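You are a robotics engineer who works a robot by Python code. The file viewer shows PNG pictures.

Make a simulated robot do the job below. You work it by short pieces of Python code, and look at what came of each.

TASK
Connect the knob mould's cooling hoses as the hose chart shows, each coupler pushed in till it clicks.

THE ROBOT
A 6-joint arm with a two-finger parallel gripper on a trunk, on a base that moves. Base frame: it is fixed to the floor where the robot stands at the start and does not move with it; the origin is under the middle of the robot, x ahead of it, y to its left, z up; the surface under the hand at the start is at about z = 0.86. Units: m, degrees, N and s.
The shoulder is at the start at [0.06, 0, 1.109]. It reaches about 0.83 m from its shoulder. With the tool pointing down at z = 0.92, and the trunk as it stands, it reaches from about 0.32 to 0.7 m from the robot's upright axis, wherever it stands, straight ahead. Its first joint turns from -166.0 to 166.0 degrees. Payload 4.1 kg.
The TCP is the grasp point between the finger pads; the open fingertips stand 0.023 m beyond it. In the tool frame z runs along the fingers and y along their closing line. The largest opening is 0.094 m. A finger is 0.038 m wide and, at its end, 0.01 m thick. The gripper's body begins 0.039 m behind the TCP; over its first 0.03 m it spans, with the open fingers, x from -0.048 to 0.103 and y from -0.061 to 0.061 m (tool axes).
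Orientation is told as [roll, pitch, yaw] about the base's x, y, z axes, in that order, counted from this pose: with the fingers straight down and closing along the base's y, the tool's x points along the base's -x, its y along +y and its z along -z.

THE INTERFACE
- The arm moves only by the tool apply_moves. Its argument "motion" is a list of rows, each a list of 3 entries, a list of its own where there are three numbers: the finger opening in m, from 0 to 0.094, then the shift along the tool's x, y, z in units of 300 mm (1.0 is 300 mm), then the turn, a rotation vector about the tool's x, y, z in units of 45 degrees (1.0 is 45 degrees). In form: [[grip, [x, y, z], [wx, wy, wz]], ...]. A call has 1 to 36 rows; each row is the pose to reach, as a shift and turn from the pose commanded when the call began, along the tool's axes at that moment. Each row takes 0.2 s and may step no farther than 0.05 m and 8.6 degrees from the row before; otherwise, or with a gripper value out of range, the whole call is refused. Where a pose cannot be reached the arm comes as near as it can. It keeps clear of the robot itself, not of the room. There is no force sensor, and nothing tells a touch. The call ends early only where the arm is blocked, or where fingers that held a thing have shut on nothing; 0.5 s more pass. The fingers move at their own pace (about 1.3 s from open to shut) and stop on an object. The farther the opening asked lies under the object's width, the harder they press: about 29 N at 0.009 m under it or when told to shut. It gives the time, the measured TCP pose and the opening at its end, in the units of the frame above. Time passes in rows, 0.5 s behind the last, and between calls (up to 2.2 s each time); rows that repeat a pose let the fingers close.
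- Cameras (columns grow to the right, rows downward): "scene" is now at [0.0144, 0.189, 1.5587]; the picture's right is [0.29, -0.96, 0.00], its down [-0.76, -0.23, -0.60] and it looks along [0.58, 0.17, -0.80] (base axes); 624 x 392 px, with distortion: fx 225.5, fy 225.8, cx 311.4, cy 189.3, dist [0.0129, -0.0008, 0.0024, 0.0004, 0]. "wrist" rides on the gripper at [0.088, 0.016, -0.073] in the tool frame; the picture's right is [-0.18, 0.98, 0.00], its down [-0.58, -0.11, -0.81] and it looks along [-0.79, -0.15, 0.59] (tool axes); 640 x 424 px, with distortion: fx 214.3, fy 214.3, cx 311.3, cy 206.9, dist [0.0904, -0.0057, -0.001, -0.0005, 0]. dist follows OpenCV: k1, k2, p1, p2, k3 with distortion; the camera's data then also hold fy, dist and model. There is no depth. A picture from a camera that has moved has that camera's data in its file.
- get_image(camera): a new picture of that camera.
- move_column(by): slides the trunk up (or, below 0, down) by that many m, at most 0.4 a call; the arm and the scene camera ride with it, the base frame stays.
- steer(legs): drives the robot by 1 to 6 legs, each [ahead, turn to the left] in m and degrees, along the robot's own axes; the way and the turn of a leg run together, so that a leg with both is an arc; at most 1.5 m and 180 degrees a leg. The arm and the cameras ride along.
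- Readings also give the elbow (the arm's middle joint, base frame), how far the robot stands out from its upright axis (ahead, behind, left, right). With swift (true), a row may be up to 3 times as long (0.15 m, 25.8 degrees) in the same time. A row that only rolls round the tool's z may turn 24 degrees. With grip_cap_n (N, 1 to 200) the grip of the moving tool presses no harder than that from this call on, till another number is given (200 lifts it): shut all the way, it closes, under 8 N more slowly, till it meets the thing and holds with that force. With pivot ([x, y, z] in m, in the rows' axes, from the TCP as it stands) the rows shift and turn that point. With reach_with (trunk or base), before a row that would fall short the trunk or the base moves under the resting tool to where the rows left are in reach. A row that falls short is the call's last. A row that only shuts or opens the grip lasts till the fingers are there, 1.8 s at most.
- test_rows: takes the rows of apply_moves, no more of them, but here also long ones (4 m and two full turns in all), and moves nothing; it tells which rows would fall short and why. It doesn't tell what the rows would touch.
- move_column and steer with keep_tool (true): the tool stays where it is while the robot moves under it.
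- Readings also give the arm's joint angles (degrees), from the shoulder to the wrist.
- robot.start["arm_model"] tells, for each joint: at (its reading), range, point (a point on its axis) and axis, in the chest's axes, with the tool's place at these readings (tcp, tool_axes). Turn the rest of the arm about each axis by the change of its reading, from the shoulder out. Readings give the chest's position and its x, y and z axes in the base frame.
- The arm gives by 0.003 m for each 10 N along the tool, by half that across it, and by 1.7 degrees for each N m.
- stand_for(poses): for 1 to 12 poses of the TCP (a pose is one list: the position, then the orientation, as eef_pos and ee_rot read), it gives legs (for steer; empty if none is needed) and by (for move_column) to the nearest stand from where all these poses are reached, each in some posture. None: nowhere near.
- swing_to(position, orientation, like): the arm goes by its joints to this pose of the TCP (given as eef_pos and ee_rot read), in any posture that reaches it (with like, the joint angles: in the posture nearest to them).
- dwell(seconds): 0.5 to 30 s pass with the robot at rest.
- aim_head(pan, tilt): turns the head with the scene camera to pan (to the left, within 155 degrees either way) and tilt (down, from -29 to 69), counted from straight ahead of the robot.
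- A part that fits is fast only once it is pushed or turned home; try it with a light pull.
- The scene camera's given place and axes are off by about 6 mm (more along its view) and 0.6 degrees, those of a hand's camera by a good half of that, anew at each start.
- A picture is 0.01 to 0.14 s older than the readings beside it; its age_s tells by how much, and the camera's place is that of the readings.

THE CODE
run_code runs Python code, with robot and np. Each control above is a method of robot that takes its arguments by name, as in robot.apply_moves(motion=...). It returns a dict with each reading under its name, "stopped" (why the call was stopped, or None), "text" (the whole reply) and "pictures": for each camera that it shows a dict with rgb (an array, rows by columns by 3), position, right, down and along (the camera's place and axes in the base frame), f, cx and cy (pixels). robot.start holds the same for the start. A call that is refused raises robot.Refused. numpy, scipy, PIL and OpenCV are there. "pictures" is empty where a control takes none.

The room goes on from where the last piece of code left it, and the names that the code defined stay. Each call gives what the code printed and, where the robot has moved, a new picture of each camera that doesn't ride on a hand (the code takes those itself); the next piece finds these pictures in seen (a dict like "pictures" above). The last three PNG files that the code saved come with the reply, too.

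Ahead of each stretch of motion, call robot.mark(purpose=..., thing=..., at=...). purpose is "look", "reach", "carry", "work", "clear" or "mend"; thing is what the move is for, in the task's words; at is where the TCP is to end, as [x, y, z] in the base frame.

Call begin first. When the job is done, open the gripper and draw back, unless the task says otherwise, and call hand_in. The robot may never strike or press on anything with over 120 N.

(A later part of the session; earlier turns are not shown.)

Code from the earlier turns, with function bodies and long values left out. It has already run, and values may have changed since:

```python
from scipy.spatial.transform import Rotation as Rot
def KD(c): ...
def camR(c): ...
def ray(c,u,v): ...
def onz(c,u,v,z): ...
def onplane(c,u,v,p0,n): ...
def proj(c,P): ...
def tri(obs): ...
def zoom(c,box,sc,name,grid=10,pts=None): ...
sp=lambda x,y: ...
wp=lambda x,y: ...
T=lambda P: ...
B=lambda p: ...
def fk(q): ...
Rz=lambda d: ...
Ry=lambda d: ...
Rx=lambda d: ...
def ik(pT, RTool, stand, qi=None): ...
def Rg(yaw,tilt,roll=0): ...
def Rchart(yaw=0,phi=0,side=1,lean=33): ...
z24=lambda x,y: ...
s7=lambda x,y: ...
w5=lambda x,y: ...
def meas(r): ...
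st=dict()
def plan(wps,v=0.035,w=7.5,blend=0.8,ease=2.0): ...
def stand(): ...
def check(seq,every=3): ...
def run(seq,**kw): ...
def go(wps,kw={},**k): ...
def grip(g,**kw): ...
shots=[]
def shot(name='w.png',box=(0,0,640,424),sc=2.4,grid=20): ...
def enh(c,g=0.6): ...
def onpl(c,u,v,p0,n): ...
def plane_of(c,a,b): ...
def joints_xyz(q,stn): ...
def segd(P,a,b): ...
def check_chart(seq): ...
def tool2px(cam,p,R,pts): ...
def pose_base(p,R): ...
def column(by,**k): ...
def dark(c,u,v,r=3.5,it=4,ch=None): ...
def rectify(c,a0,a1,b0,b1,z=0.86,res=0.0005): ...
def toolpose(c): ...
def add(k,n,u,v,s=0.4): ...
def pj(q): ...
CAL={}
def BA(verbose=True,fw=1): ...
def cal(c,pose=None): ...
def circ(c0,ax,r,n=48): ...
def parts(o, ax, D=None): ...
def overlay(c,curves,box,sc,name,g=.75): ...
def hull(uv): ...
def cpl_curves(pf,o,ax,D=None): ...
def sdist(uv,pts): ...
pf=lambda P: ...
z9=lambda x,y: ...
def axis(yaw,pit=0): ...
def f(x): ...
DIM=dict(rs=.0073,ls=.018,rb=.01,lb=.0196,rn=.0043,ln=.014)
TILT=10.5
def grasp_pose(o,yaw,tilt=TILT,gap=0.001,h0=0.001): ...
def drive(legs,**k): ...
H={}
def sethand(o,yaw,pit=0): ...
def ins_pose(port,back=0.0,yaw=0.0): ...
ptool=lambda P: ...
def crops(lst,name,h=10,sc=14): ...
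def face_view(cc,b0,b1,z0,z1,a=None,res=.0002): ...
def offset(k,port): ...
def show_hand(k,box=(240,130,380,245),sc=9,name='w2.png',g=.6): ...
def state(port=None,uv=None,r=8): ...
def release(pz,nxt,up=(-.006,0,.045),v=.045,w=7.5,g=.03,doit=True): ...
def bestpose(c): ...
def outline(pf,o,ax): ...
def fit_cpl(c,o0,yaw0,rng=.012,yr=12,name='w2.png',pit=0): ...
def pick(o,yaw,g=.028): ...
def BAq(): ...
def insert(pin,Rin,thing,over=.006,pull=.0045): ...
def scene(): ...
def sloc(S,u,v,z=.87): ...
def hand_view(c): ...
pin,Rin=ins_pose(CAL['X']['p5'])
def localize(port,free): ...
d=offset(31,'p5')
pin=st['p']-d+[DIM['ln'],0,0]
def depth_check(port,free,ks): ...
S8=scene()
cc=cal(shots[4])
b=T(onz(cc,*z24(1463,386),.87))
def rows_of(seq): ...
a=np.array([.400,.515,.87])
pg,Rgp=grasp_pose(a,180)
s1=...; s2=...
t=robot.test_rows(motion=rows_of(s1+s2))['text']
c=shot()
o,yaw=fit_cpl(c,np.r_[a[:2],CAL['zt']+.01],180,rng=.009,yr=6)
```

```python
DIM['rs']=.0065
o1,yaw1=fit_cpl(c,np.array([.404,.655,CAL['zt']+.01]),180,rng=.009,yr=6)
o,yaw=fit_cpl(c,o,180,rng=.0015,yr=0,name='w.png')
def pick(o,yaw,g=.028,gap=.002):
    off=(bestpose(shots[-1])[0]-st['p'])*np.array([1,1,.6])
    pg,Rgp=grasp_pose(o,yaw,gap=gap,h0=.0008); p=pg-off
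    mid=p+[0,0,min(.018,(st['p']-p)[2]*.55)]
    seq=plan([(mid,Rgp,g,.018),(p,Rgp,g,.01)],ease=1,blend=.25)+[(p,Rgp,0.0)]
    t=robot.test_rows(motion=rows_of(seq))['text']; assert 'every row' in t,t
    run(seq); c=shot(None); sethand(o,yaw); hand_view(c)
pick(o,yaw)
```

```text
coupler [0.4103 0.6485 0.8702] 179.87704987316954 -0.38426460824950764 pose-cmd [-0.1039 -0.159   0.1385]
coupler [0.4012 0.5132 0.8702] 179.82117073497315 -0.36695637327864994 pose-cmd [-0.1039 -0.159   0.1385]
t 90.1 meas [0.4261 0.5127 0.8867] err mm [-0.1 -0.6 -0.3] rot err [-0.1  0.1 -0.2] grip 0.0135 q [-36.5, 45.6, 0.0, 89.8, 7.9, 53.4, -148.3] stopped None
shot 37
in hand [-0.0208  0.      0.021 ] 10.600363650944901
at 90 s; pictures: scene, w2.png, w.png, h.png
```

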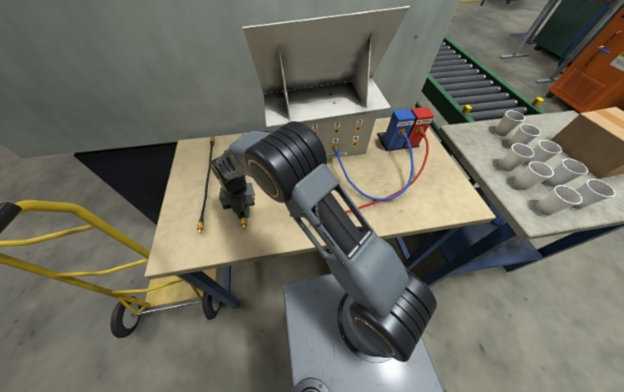

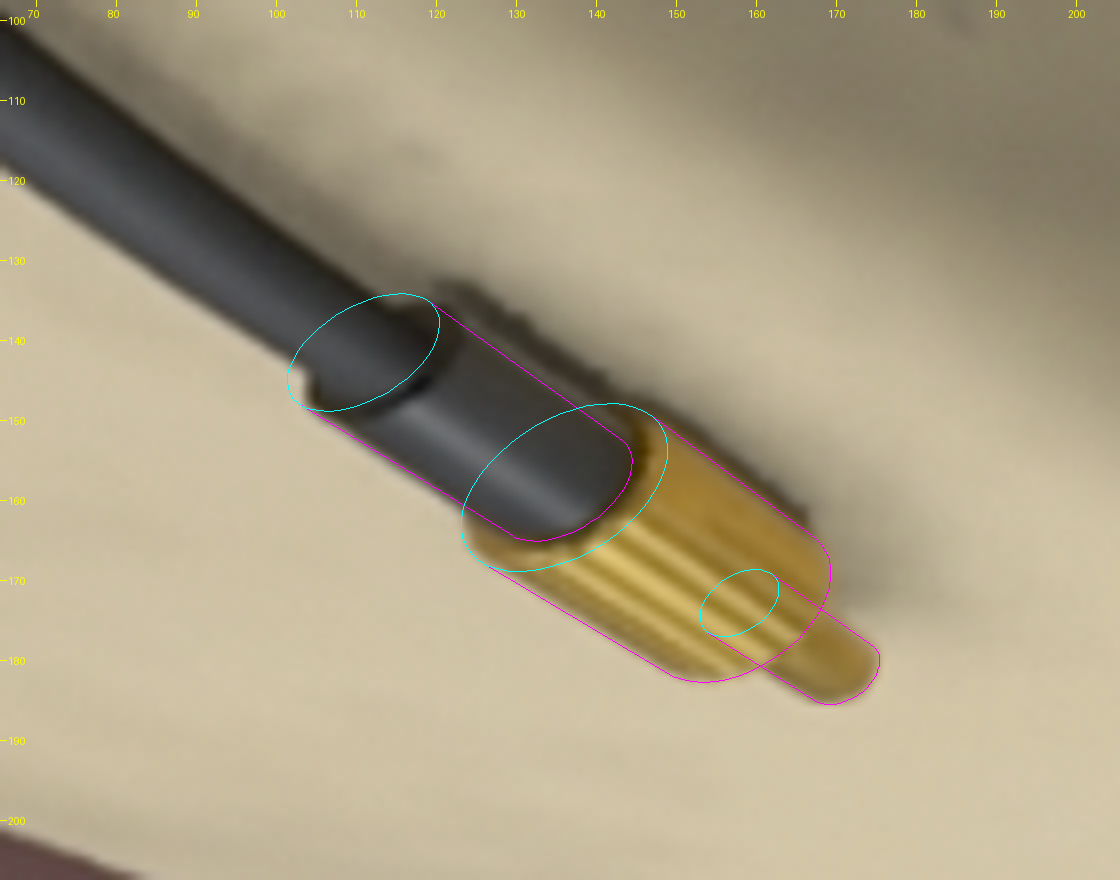

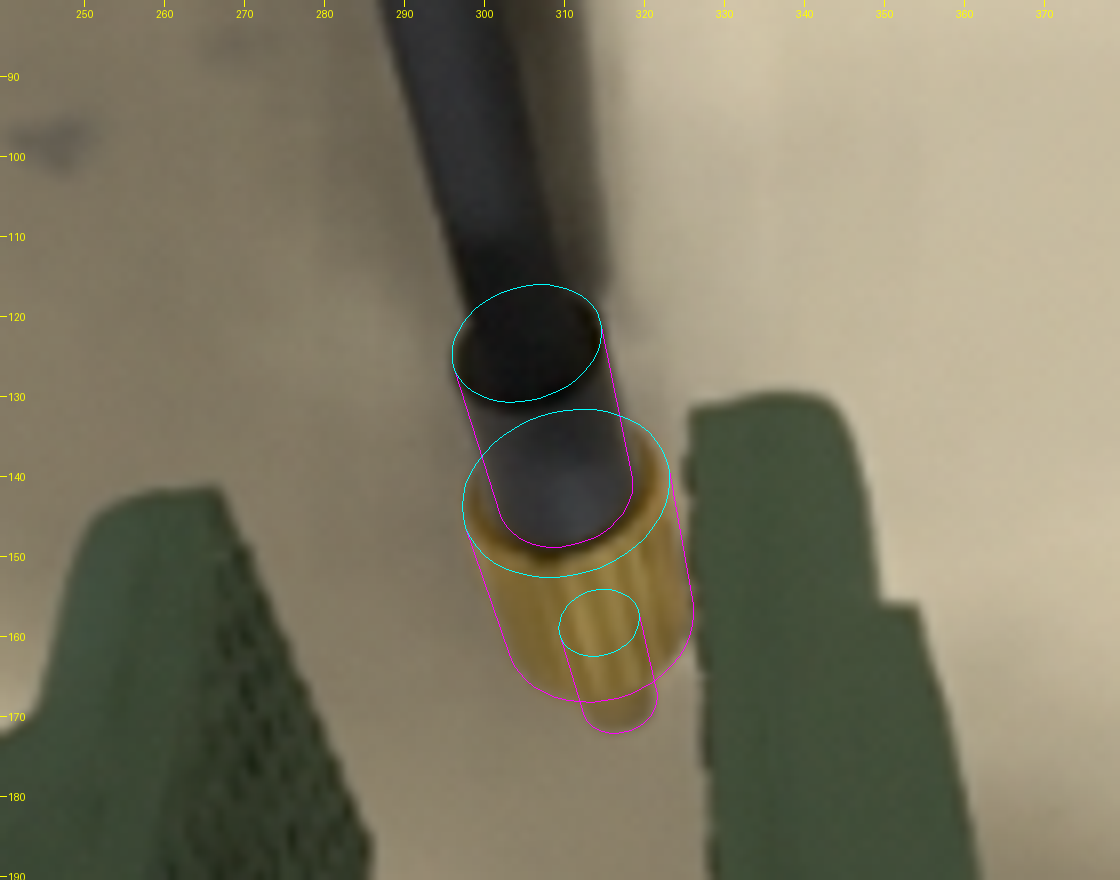

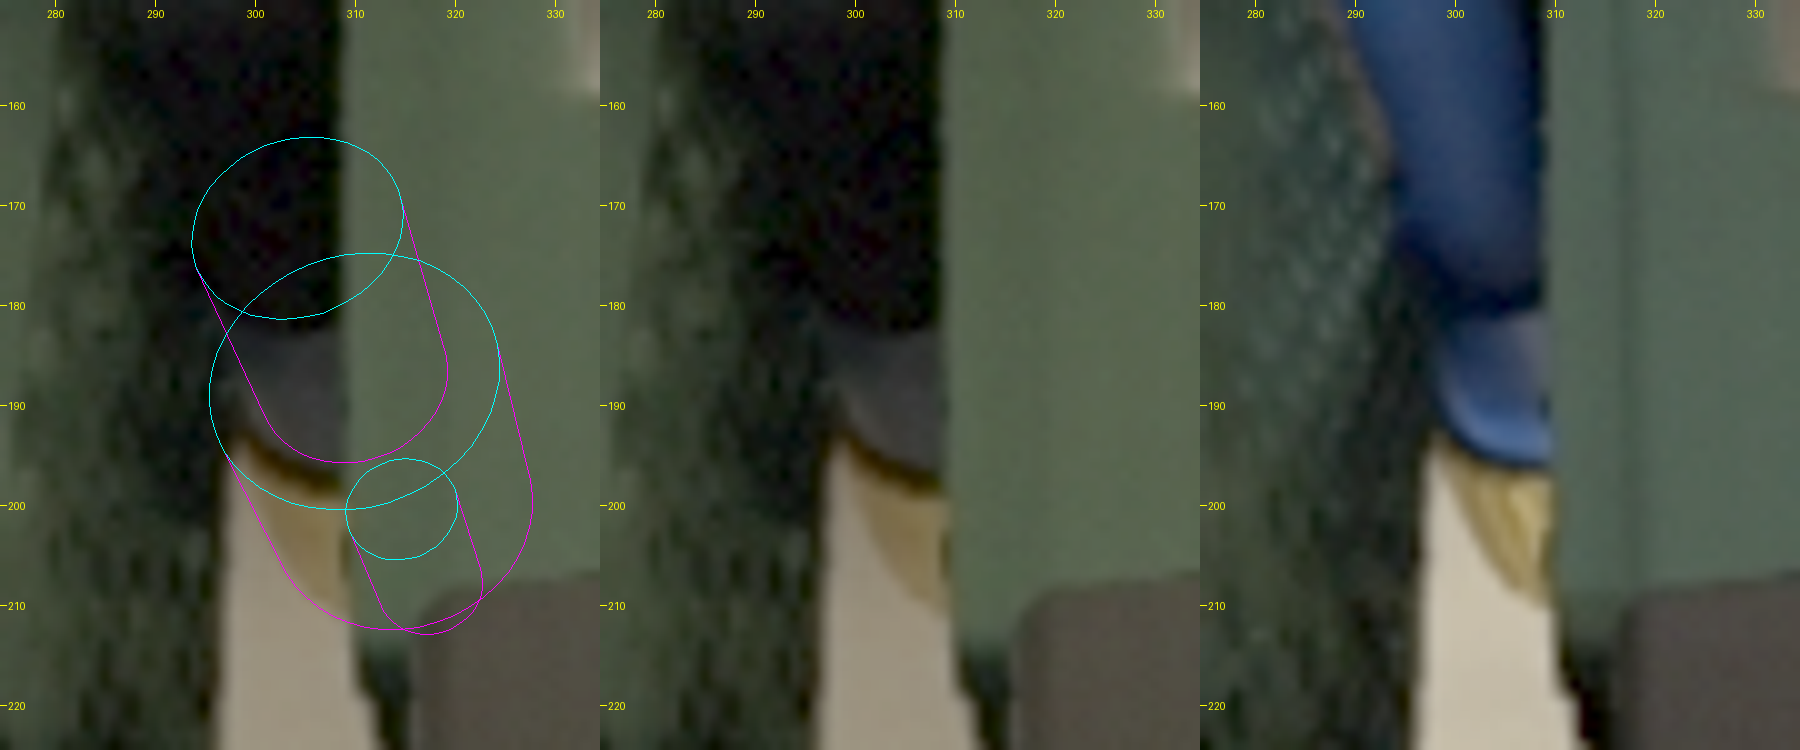

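```python
H['o']=np.array([-.0215,0,.0207]); DIM['rs']=.0069
pin,Rin=ins_pose(CAL['X']['p6']); print(pin)
seq=plan([(st['p']+[0.002,0,.10],Rg(180,TILT),0.0),([.42,.51,1.25],Rg(160,TILT))],v=.04)
check(seq,3); assert 'every row' in robot.test_rows(motion=rows_of(seq))['text']
robot.mark(purpose='carry',thing='black hose coupler to port 6',at=[float(x) for x in B(pin)])
run(seq); c=shot(); hand_view(c); S9=scene(); zoom(S9,(120,20,400,260),5,'s.png')
```

```text
[0.5821 0.0742 0.9412]
0 [0.4264 0.5133 0.896 ] [ -36.5   44.6   89.8    7.7   54.3 -148.2] 0.0
3 [0.4275 0.5131 0.9959] [ -36.4   34.7   87.6    7.    66.2 -145.5] 0.0
6 [0.4245 0.5118 1.1048] [ -36.1   26.9   80.6    7.5   80.1 -136.7] 0.0
9 [0.4211 0.5105 1.2137] [ -35.8   24.3   65.9    8.4   96.1 -126.4] 0.0
11 [0.42 0.51 1.25] [ -35.8   25.1   58.5    8.9  102.2 -122.7] 0.0
every row is in reach
t 93.0 meas [0.4192 0.5105 1.2485] err mm [-0.8  0.5 -1.5] rot err [-0.12  0.25  0.34] grip 0.0134 q [-35.9, 25.1, 0.0, 58.9, 9.0, 102.1, -122.9] stopped None
shot 38
at 93 s; pictures: scene, w.png, h.png, s.png
```

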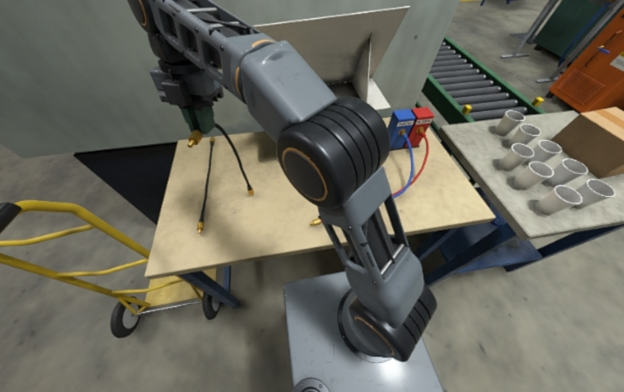

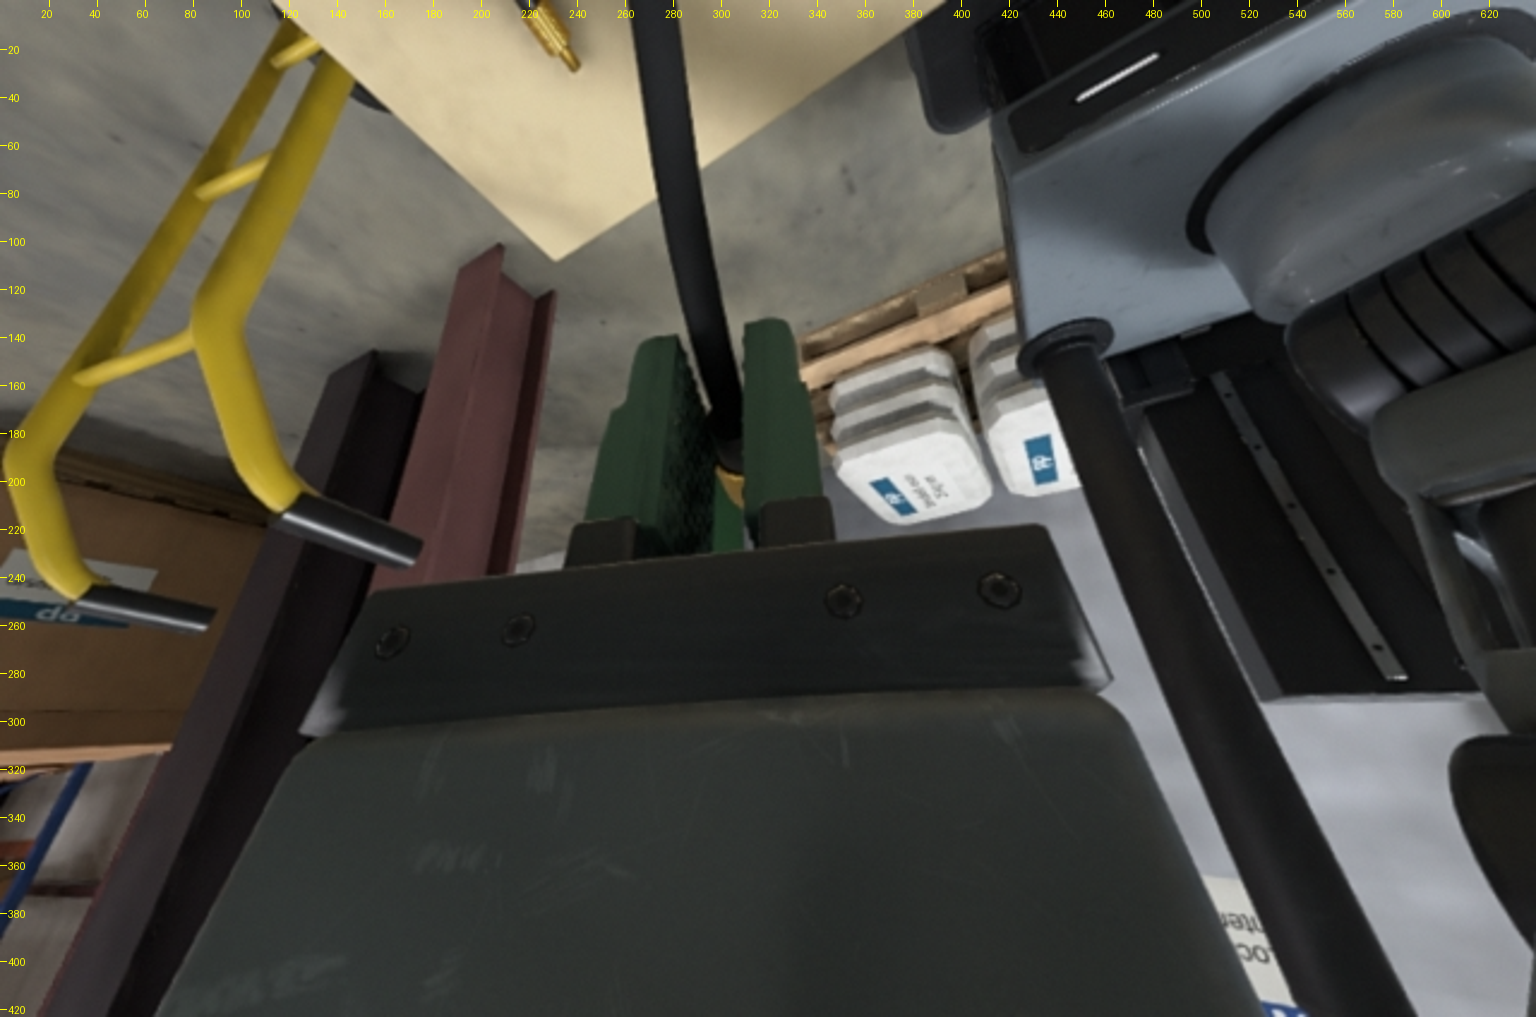

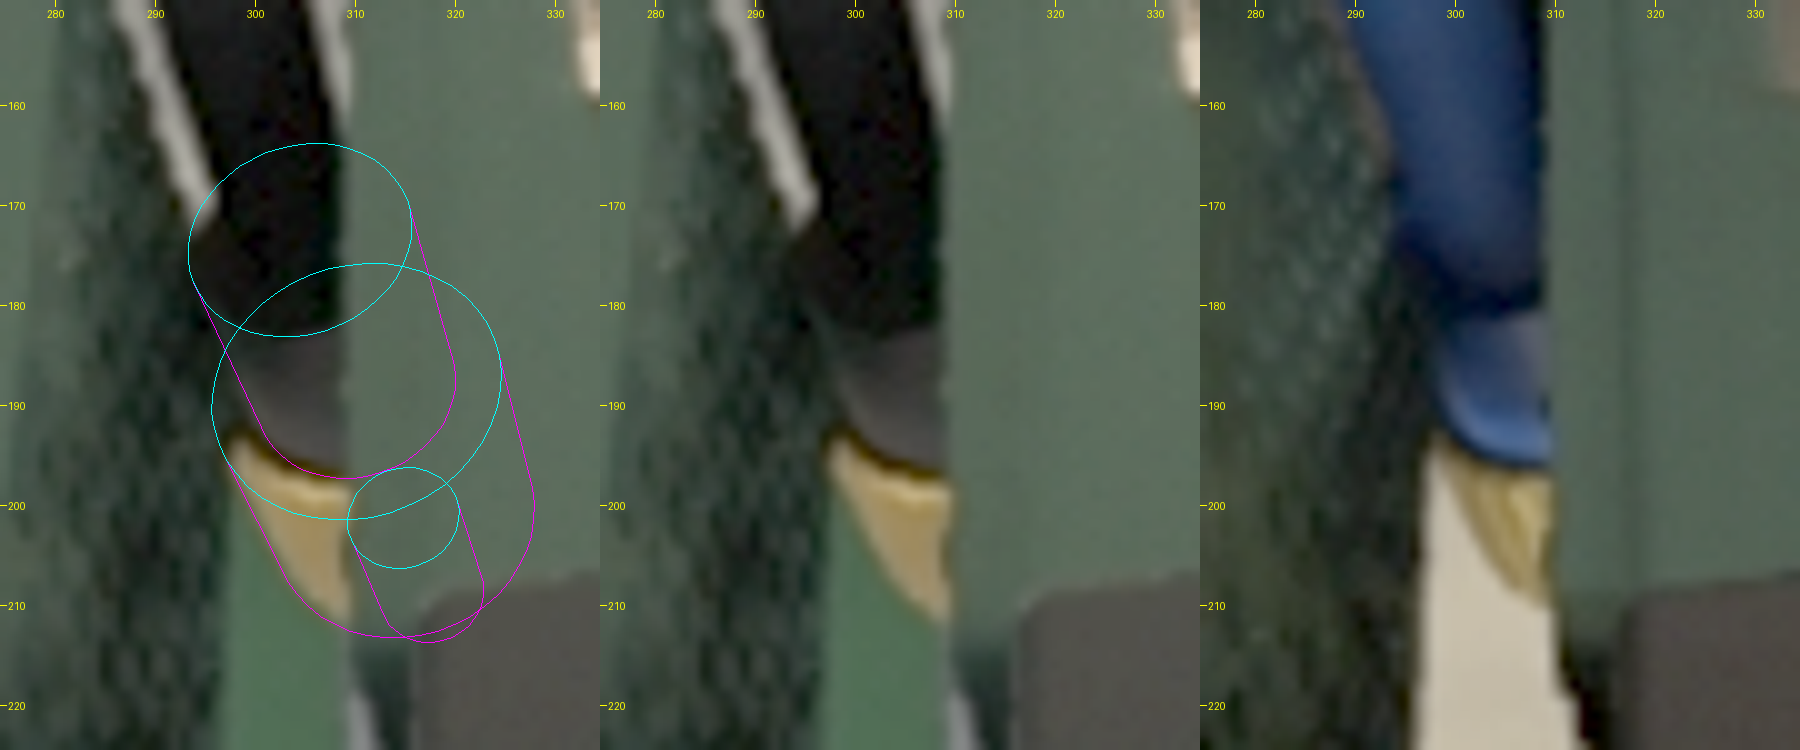

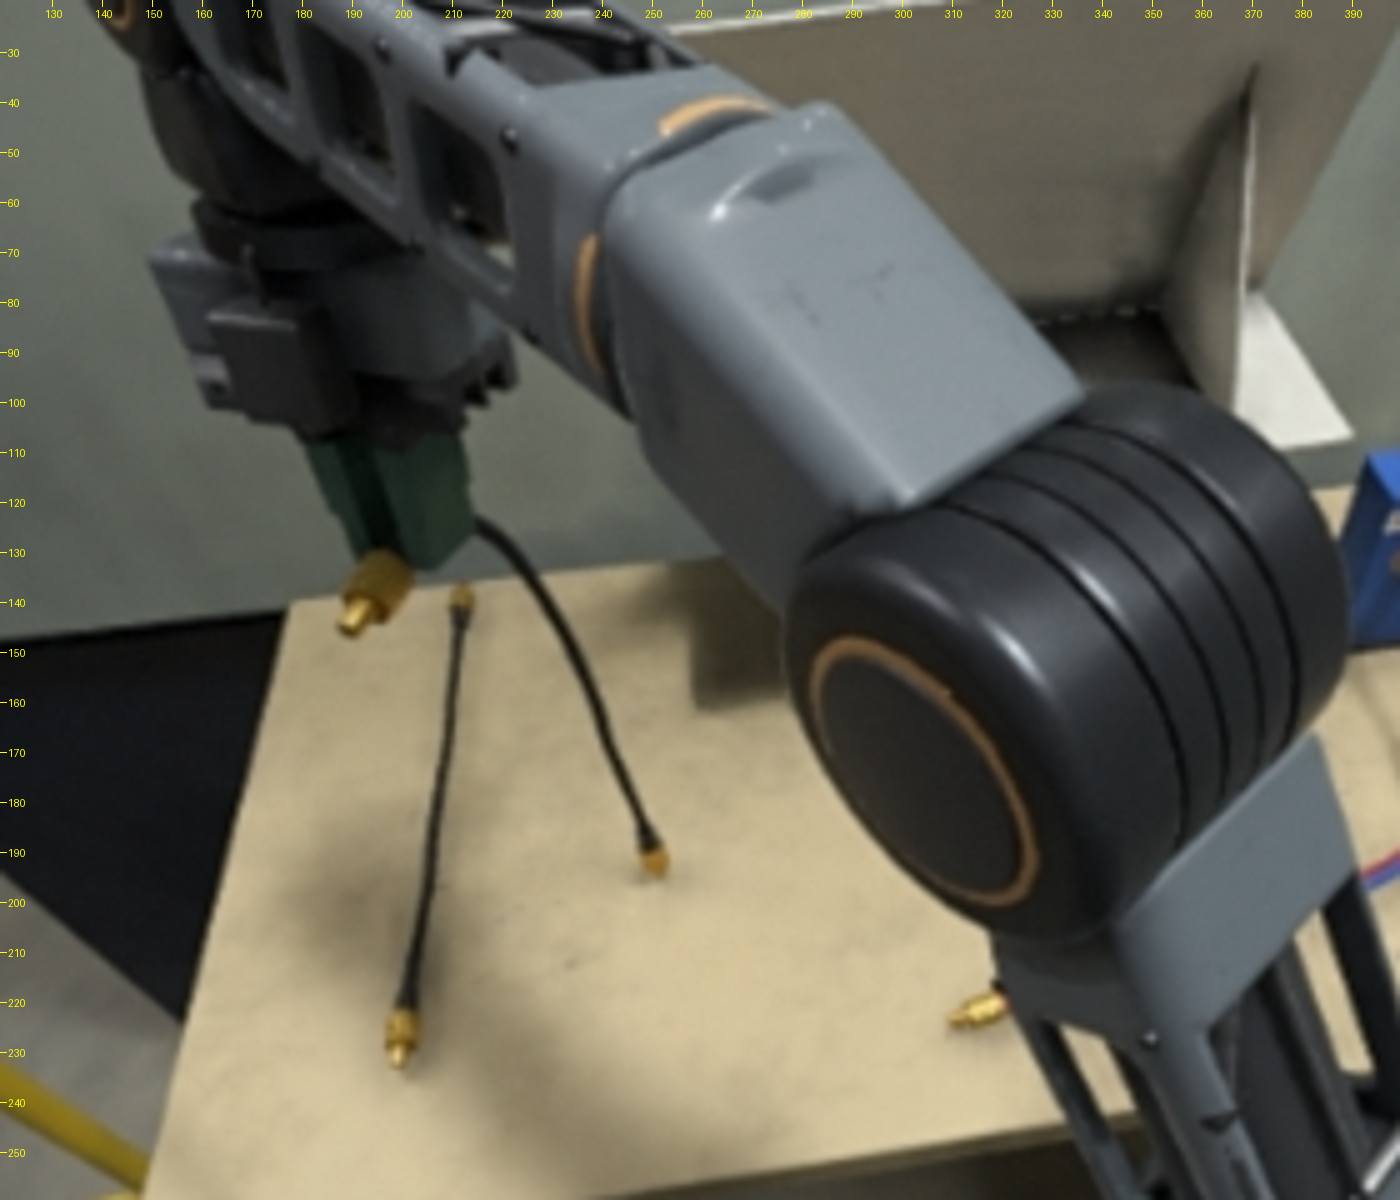

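```python
print(sloc(S9,251,195,.86))
wps=[([.475,.545,1.27],Rg(95,TILT),0.0),([.54,.45,1.265],Rg(10,TILT)),([.54,.36,1.21],Rg(-12,TILT)),([.535,.24,1.10],Rg(-20,TILT)),([.53,.115,1.0],Rg(-10,TILT)),(pin+[-.048,.003,.008],Rg(-1,TILT)),(pin-[.02,0,0],Rin,0.0,.022)]
seq=plan(wps,v=.046,w=8.3,blend=.7,ease=1.5); print(len(seq)); check(seq,4)
```

```text
[0.4988 0.4909 0.86  ]
32
0 [0.4223 0.5115 1.2508] [ -35.7   25.5   57.8    9.1  102.1 -120. ] 0.0
4 [0.4502 0.5292 1.261 ] [-34.9  30.4  48.4  10.7 100.9 -87.2] 0.0
8 [0.4777 0.5393 1.2694] [-34.7  35.   39.4   8.9  99.7 -54.6] 0.0
12 [0.503  0.504  1.2678] [-31.4  31.3  45.8   4.7  93.5 -26.2] 0.0
16 [0.5282 0.4672 1.2659] [-28.4  31.   46.6  -0.6  91.9   3.1] 0.0
20 [0.5399 0.378  1.2201] [-20.6  22.8  67.   -4.9  80.9  28.1] 0.0
24 [0.5351 0.2429 1.1036] [-5.5 18.2 93.5 -5.  58.8 26.4] 0.0
28 [0.5322 0.106  0.9853] [ 12.4  27.8 101.1   1.4  40.7  -6.2] 0.0
31 [0.5621 0.0742 0.9412] [ 15.7  38.   92.7   4.5  39.2 -18.8] 0.0
every row is in reach
at 93 s; pictures: scene
```

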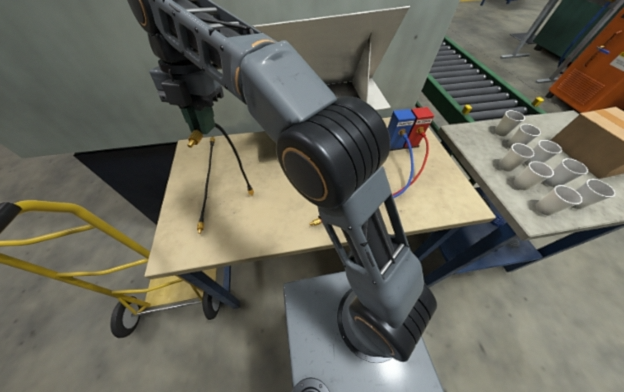

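```python
run(seq); c=shot()
def localize(port,free,box=(250,130,560,245)):
    k=len(shots)-1; cc=cal(shots[k],bestpose(shots[k]))
    for n in free:
        u,v=proj(cc,B(CAL['X'][n]))[0]; rr=np.linalg.norm(proj(cc,B(CAL['X'][n]+[0,.0075,0]))[0]-[u,v])
        if 20<u<620 and 20<v<404:
            uv=dark(cc,u,v,r=rr); print(n,np.round([u,v],1),np.array(uv))
            if np.hypot(uv[0]-u,uv[1]-v)<6: add(k,n,*uv,.35)
    BAq(); d=offset(k,port); show_hand(k,box=box,sc=1500/(box[2]-box[0])); return d
d=localize('p6',['p4'],box=(260,120,600,245))
```

```text
t 100.1 meas [0.5625 0.0742 0.9426] err mm [ 0.3 -0.   1.4] rot err [-0.  -0.1 -0.1] grip 0.0135 q [15.7, 37.9, 0.0, 92.6, 4.6, 39.3, -18.9] stopped None
shot 39
p4 [551.8 184.2] [552.96 185.2 ]
  res W0 s8 [-0.3536  1.5532]
cost 37.334519479608744 371 dp [-1.1134  4.5011 -2.3426] [0.3987 0.2746 0.6674] dr [-0.1893  0.0901  0.0982] [0.0784 0.0968 0.103 ] zt 0.8602465198780568 0.0008197715882745792 df [-0.7304  0.8432 -0.1911]
tip-port mm [-5.8299 -0.0317  0.8939] yaw,pitch [-0.0721  0.0656]
at 100 s; pictures: scene, w.png, w2.png
```

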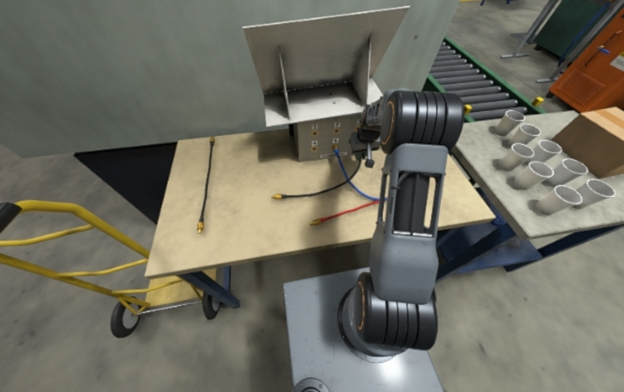

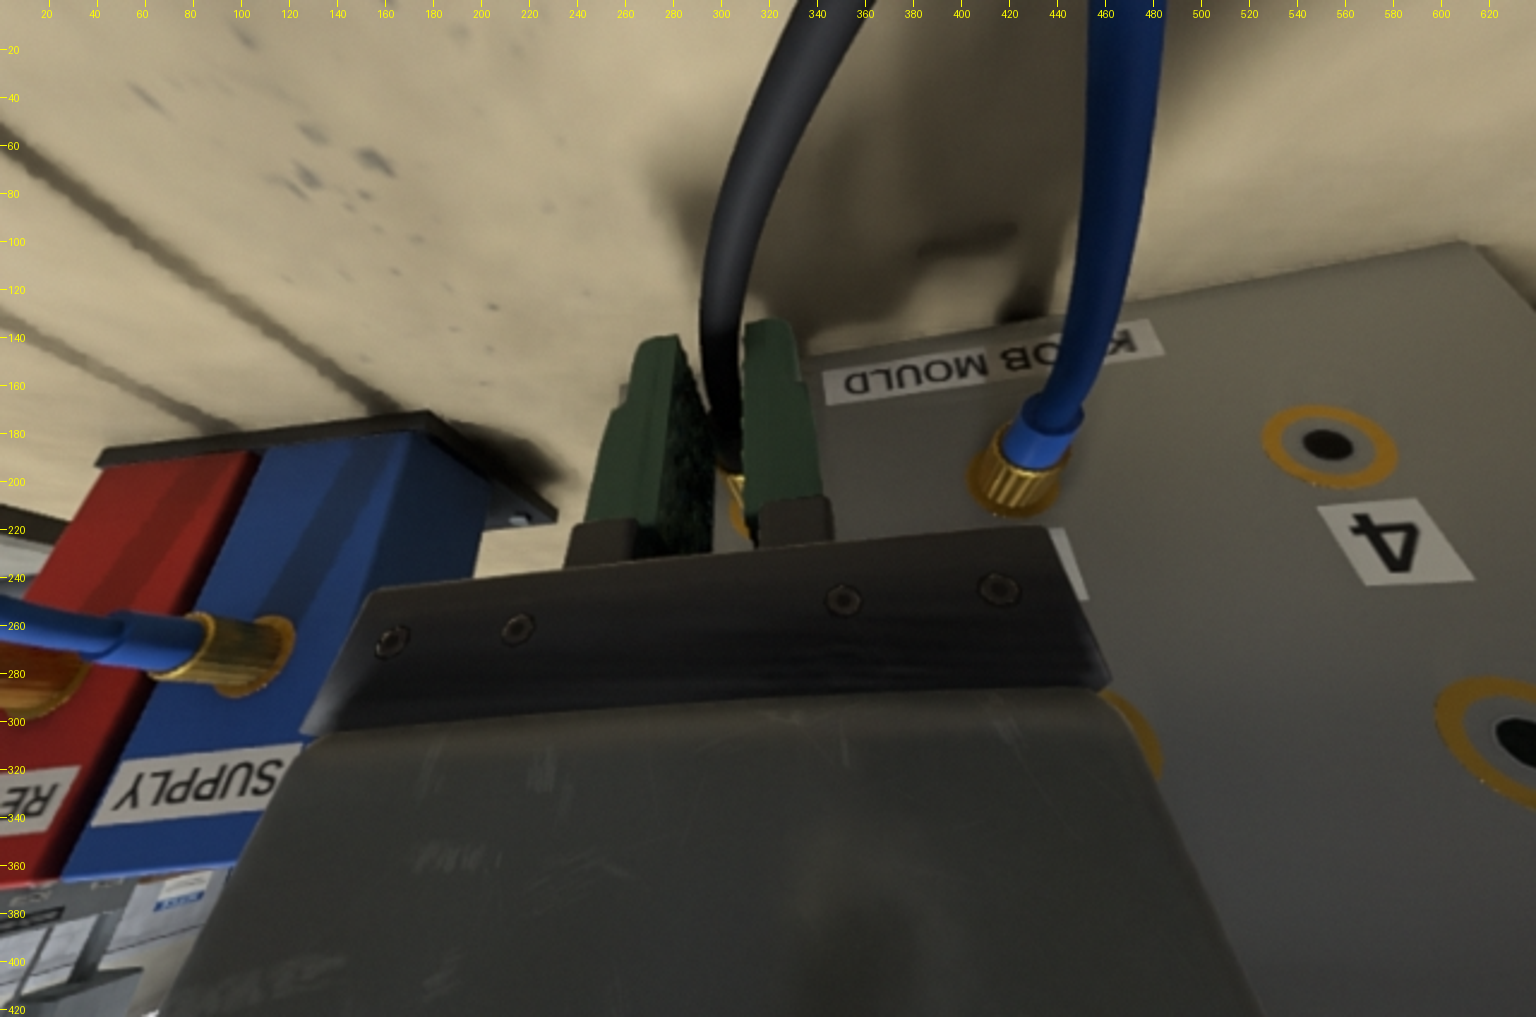

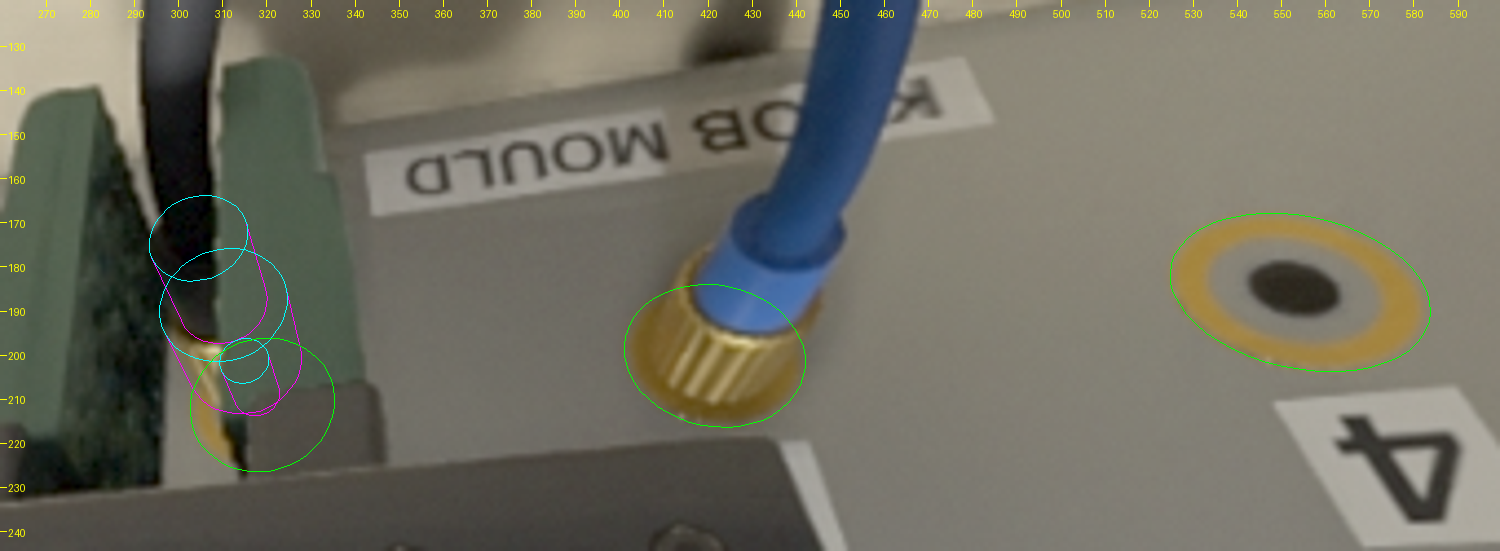

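```python
pin=st['p']-d*[1,1,.6]+[DIM['ln'],0,0]
insert(pin,Rin,'black hose coupler into port 6')
depth_check('p6',['p4'],[-2,-1]);
S10=scene(); zoom(S10,(255,165,335,235),12,'s.png',grid=5)
```

```text
t 101.1 meas [0.5747 0.0732 0.9417] err mm [-1.3 -1.1  1. ] rot err [0.1  0.1  0.12] grip 0.0134 q [15.4, 39.9, 0.0, 89.3, 4.4, 40.8, -18.5] stopped None
shot 40
entry err [-1.7327 -0.4908  0.7052]
t 101.9 meas [0.5812 0.075  0.9416] err mm [-6.7  0.8  0.9] rot err [0.2  0.8  0.04] grip 0.0134 q [15.0, 41.5, 0.0, 86.4, 3.9, 42.8, -17.6] stopped None
shot 41
t 102.8 meas [0.5809 0.0752 0.9413] err mm [3.4 0.9 0.6] rot err [ 0.  -0.4 -0. ] grip 0.0135 q [15.2, 40.3, 0.0, 88.4, 4.4, 40.6, -18.2] stopped None
shot 42
pushed [-0.2279  0.4049  0.738 ] pulled [-1.1537  0.3192  0.3377]
41 p4 [580.9 170.1] [579.99 171.22]
42 p4 [579.7 170.7] [579.35 171.07]
  res W0 s8 [-0.3563  1.5535]
cost 38.63008511043875 387 dp [-1.0552  4.4995 -2.4355] [0.3961 0.275  0.6667] dr [-0.2003  0.0863  0.1009] [0.0779 0.0963 0.1032] zt 0.8602972406891868 0.0008134689229119755 df [-0.7197  0.8583 -0.2236]
tip-port mm [13.2204  0.6454 -1.0873] yaw,pitch [-0.0207 -0.7969]
tip-port mm [12.653   0.0776  0.0457] yaw,pitch [0.0819 0.4626]
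at 103 s; pictures: scene, h.png, s.png
```

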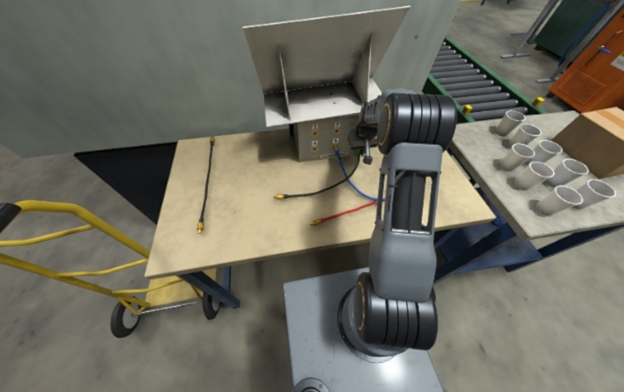

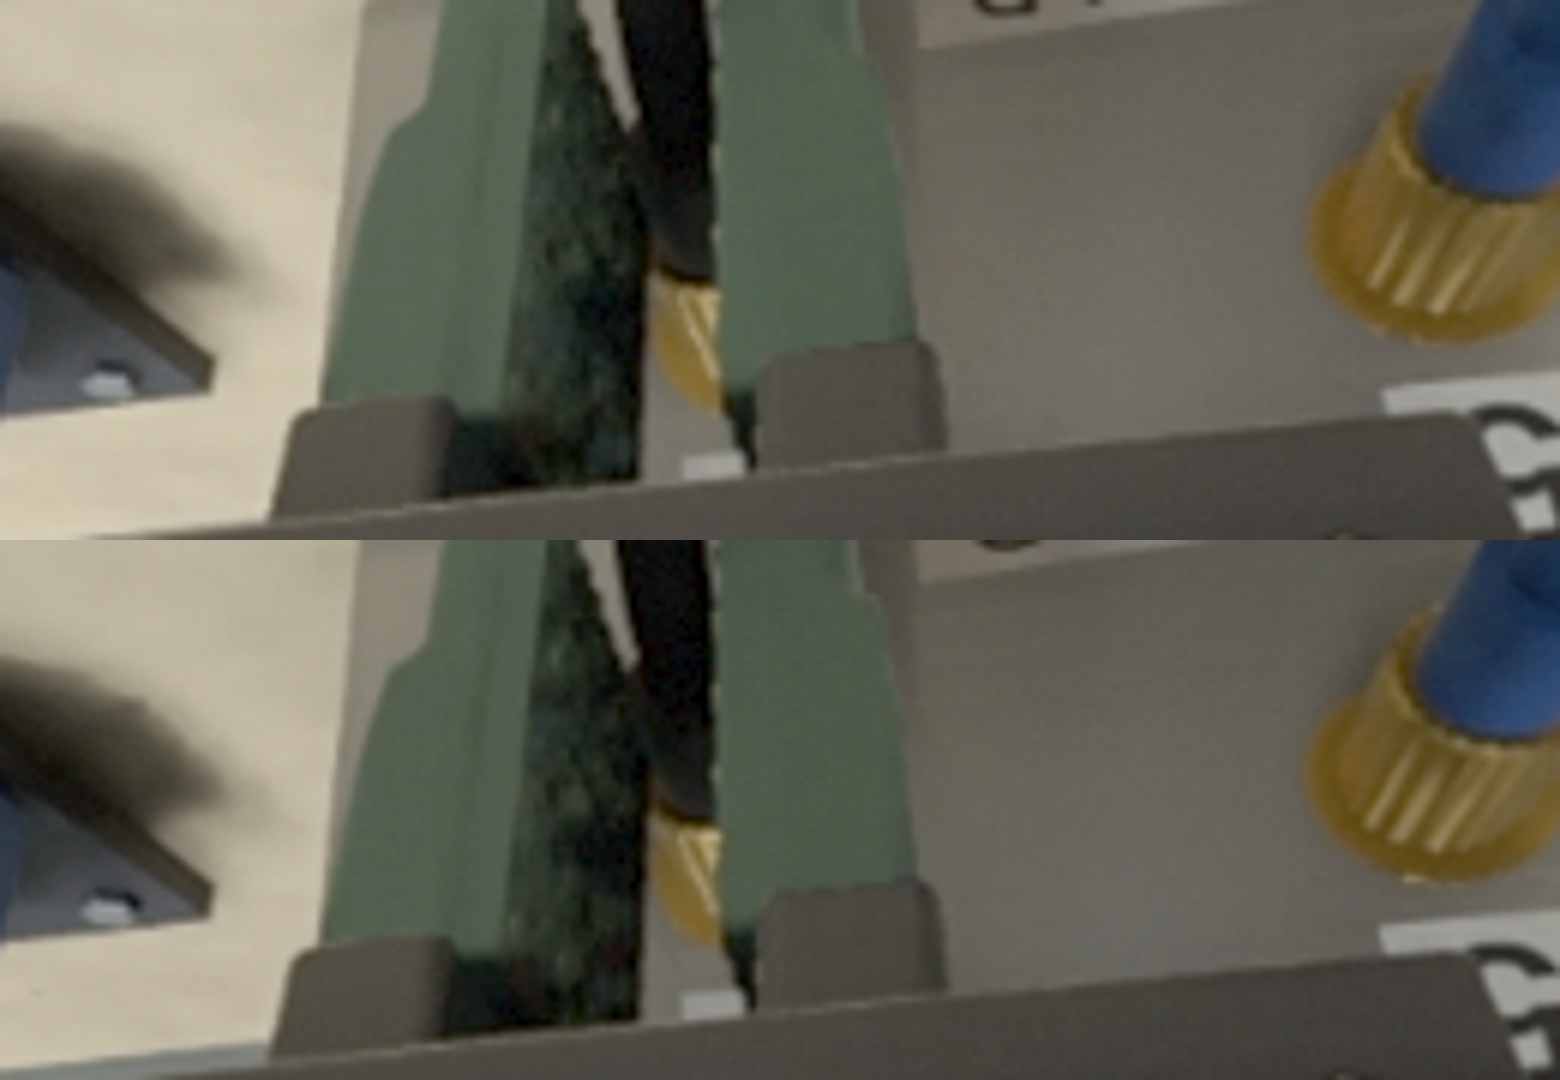

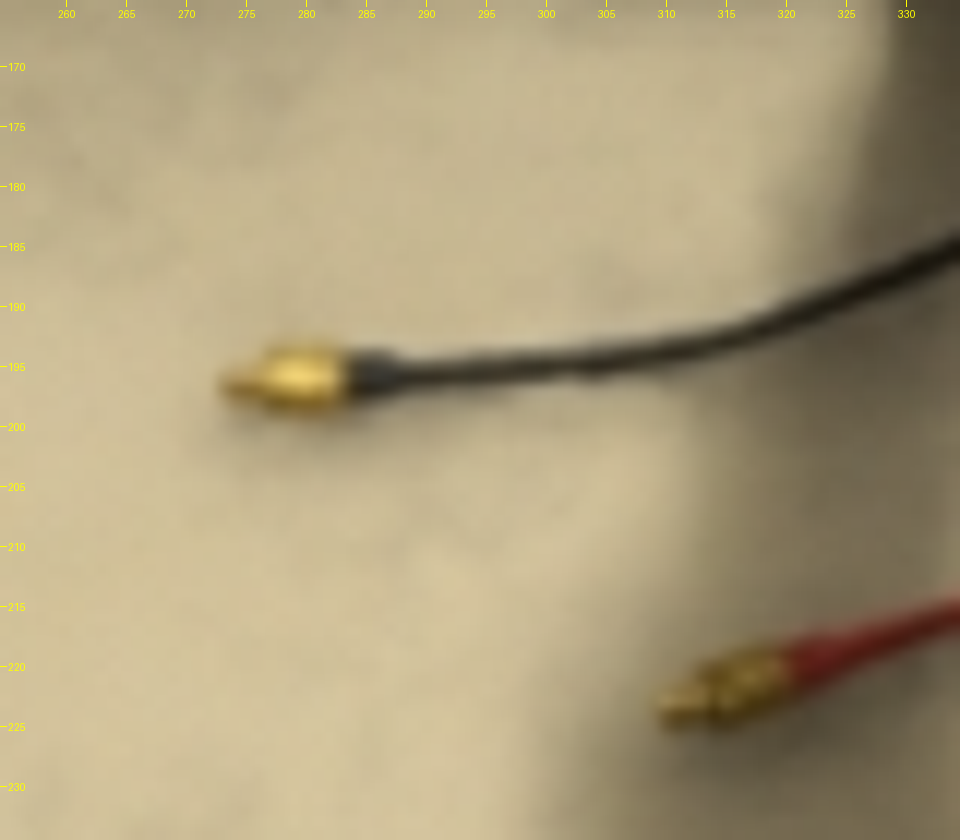

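```python
def next_coupler(S,uo,ut):
    a=sloc(S,*uo); b=sloc(S,*ut); y=np.degrees(np.arctan2(*(b-a)[1::-1])); a=np.r_[a[0]+.002,a[1],CAL['zt']+.01]; print(a,y); return a,y
def leave(pz,nxt,thing,nthing,at,**k):
    s1,s2=release(pz,nxt,**k)
    t=robot.test_rows(motion=rows_of(s1+s2))['text']; print(len(s1+s2),t); assert 'every row' in t
    robot.mark(purpose='clear',thing=thing,at=[float(x) for x in B(pz)]); run(s1)
    c=shot(None); zoom(enh(c,.7),(200,130,450,245),6,'h.png')
    robot.mark(purpose='reach',thing=nthing,at=[float(x) for x in B(at)]); run(s2)
a,y0=next_coupler(S10,(283.2,195.7),(273,196.6)); pg,Rgp=grasp_pose(a,y0)
leave(pin+[-.0003,0,0],[([.52,.20,.985],Rg(45,TILT),.03),(pg+[0,0,.04],Rgp,.03)],'black hose coupler','black hose coupler',pg,up=(-.022,0,.038),w=8.2)
c=shot(None); o,yaw=fit_cpl(c,a,y0,rng=.009,yr=6)
```

```text
[0.4708 0.3765 0.8703] 86.11538735467173
17 every row is in reach
t 103.7 meas [0.5815 0.0745 0.9413] err mm [-0.2  0.3  0.6] rot err [ 0.   0.  -0.1] grip 0.0304 q [15.1, 40.9, 0.0, 87.4, 4.2, 41.5, -18.0] stopped None
shot 43
t 107.2 meas [0.467  0.3513 0.9268] err mm [-2.1 -1.3 -0.6] rot err [-0.09  0.2   0.12] grip 0.0304 q [-15.0, 30.0, 0.0, 109.8, 16.1, 38.0, -83.5] stopped None
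shot 44
coupler [0.4673 0.3745 0.8703] 82.82644154629708 -0.35832412387971024 pose-cmd [-1.589  -0.9422 -0.9658]
at 107 s; pictures: scene, h.png, w2.png
```

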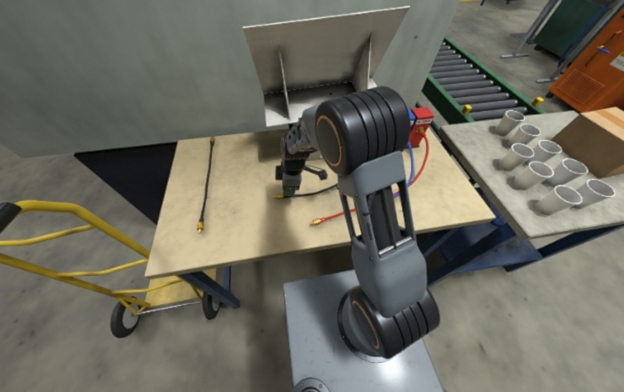

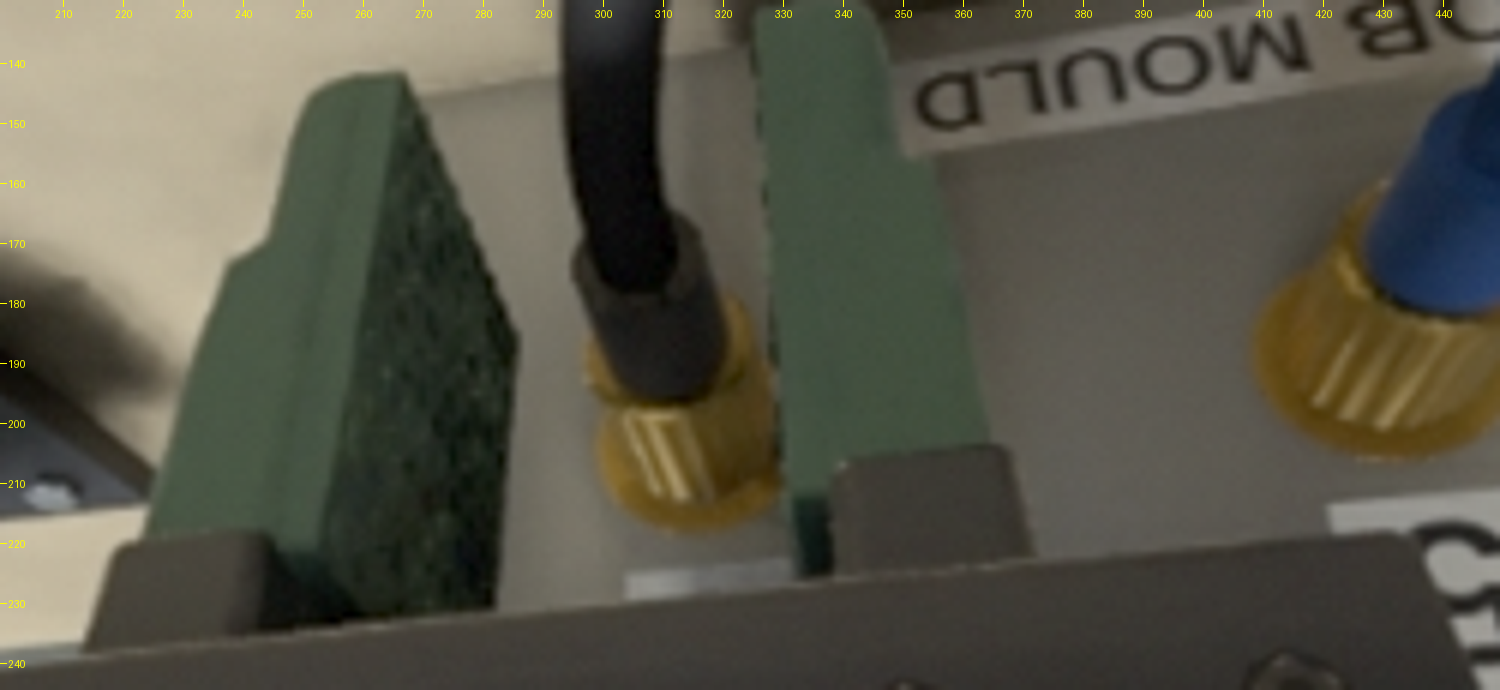

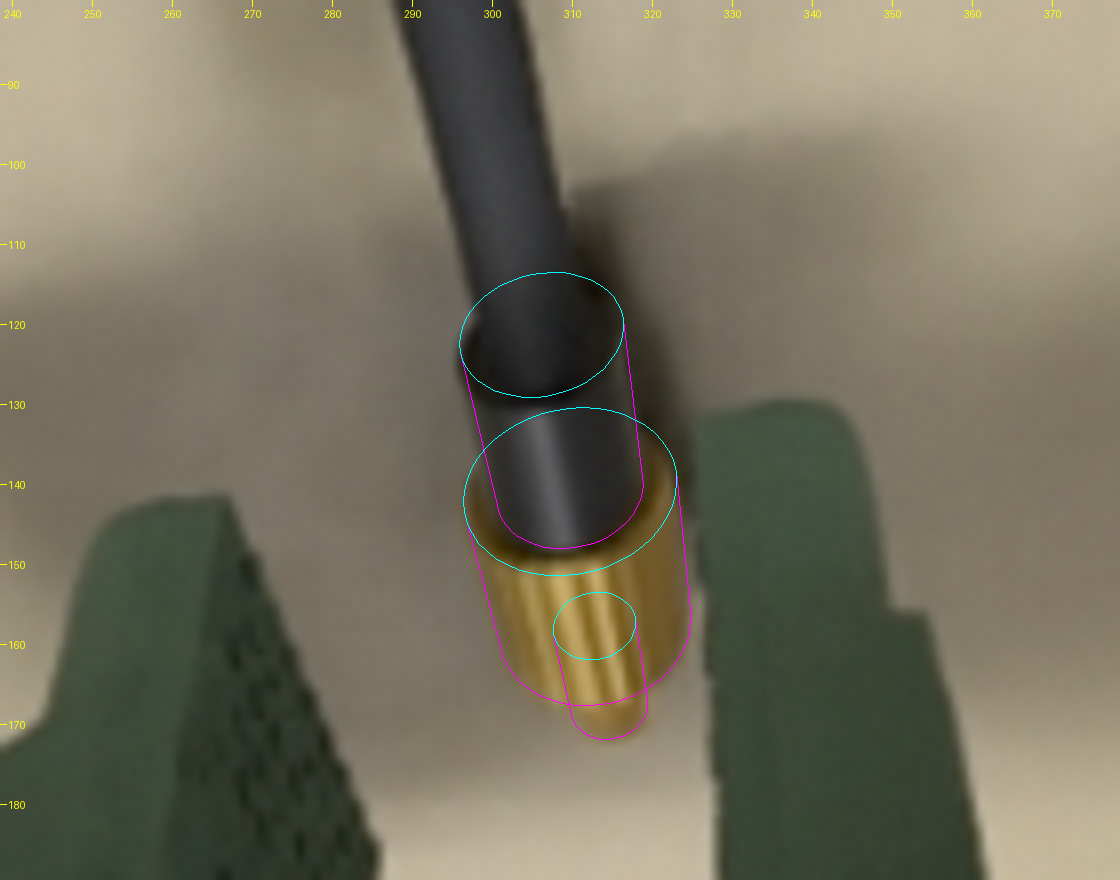

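```python
DIM['rs']=.0065
o=o+axis(yaw)*.0008
pick(o,yaw,gap=.0018)
```

```text
t 109.1 meas [0.4652 0.3512 0.8879] err mm [-0.7 -0.5  0.1] rot err [-0.09  0.11 -0.41] grip 0.0134 q [-15.0, 34.8, 0.0, 110.8, 18.4, 32.0, -82.9] stopped None
shot 45
in hand [-0.0201  0.      0.0213] 10.400716570505416
at 109 s; pictures: scene, h.png
```

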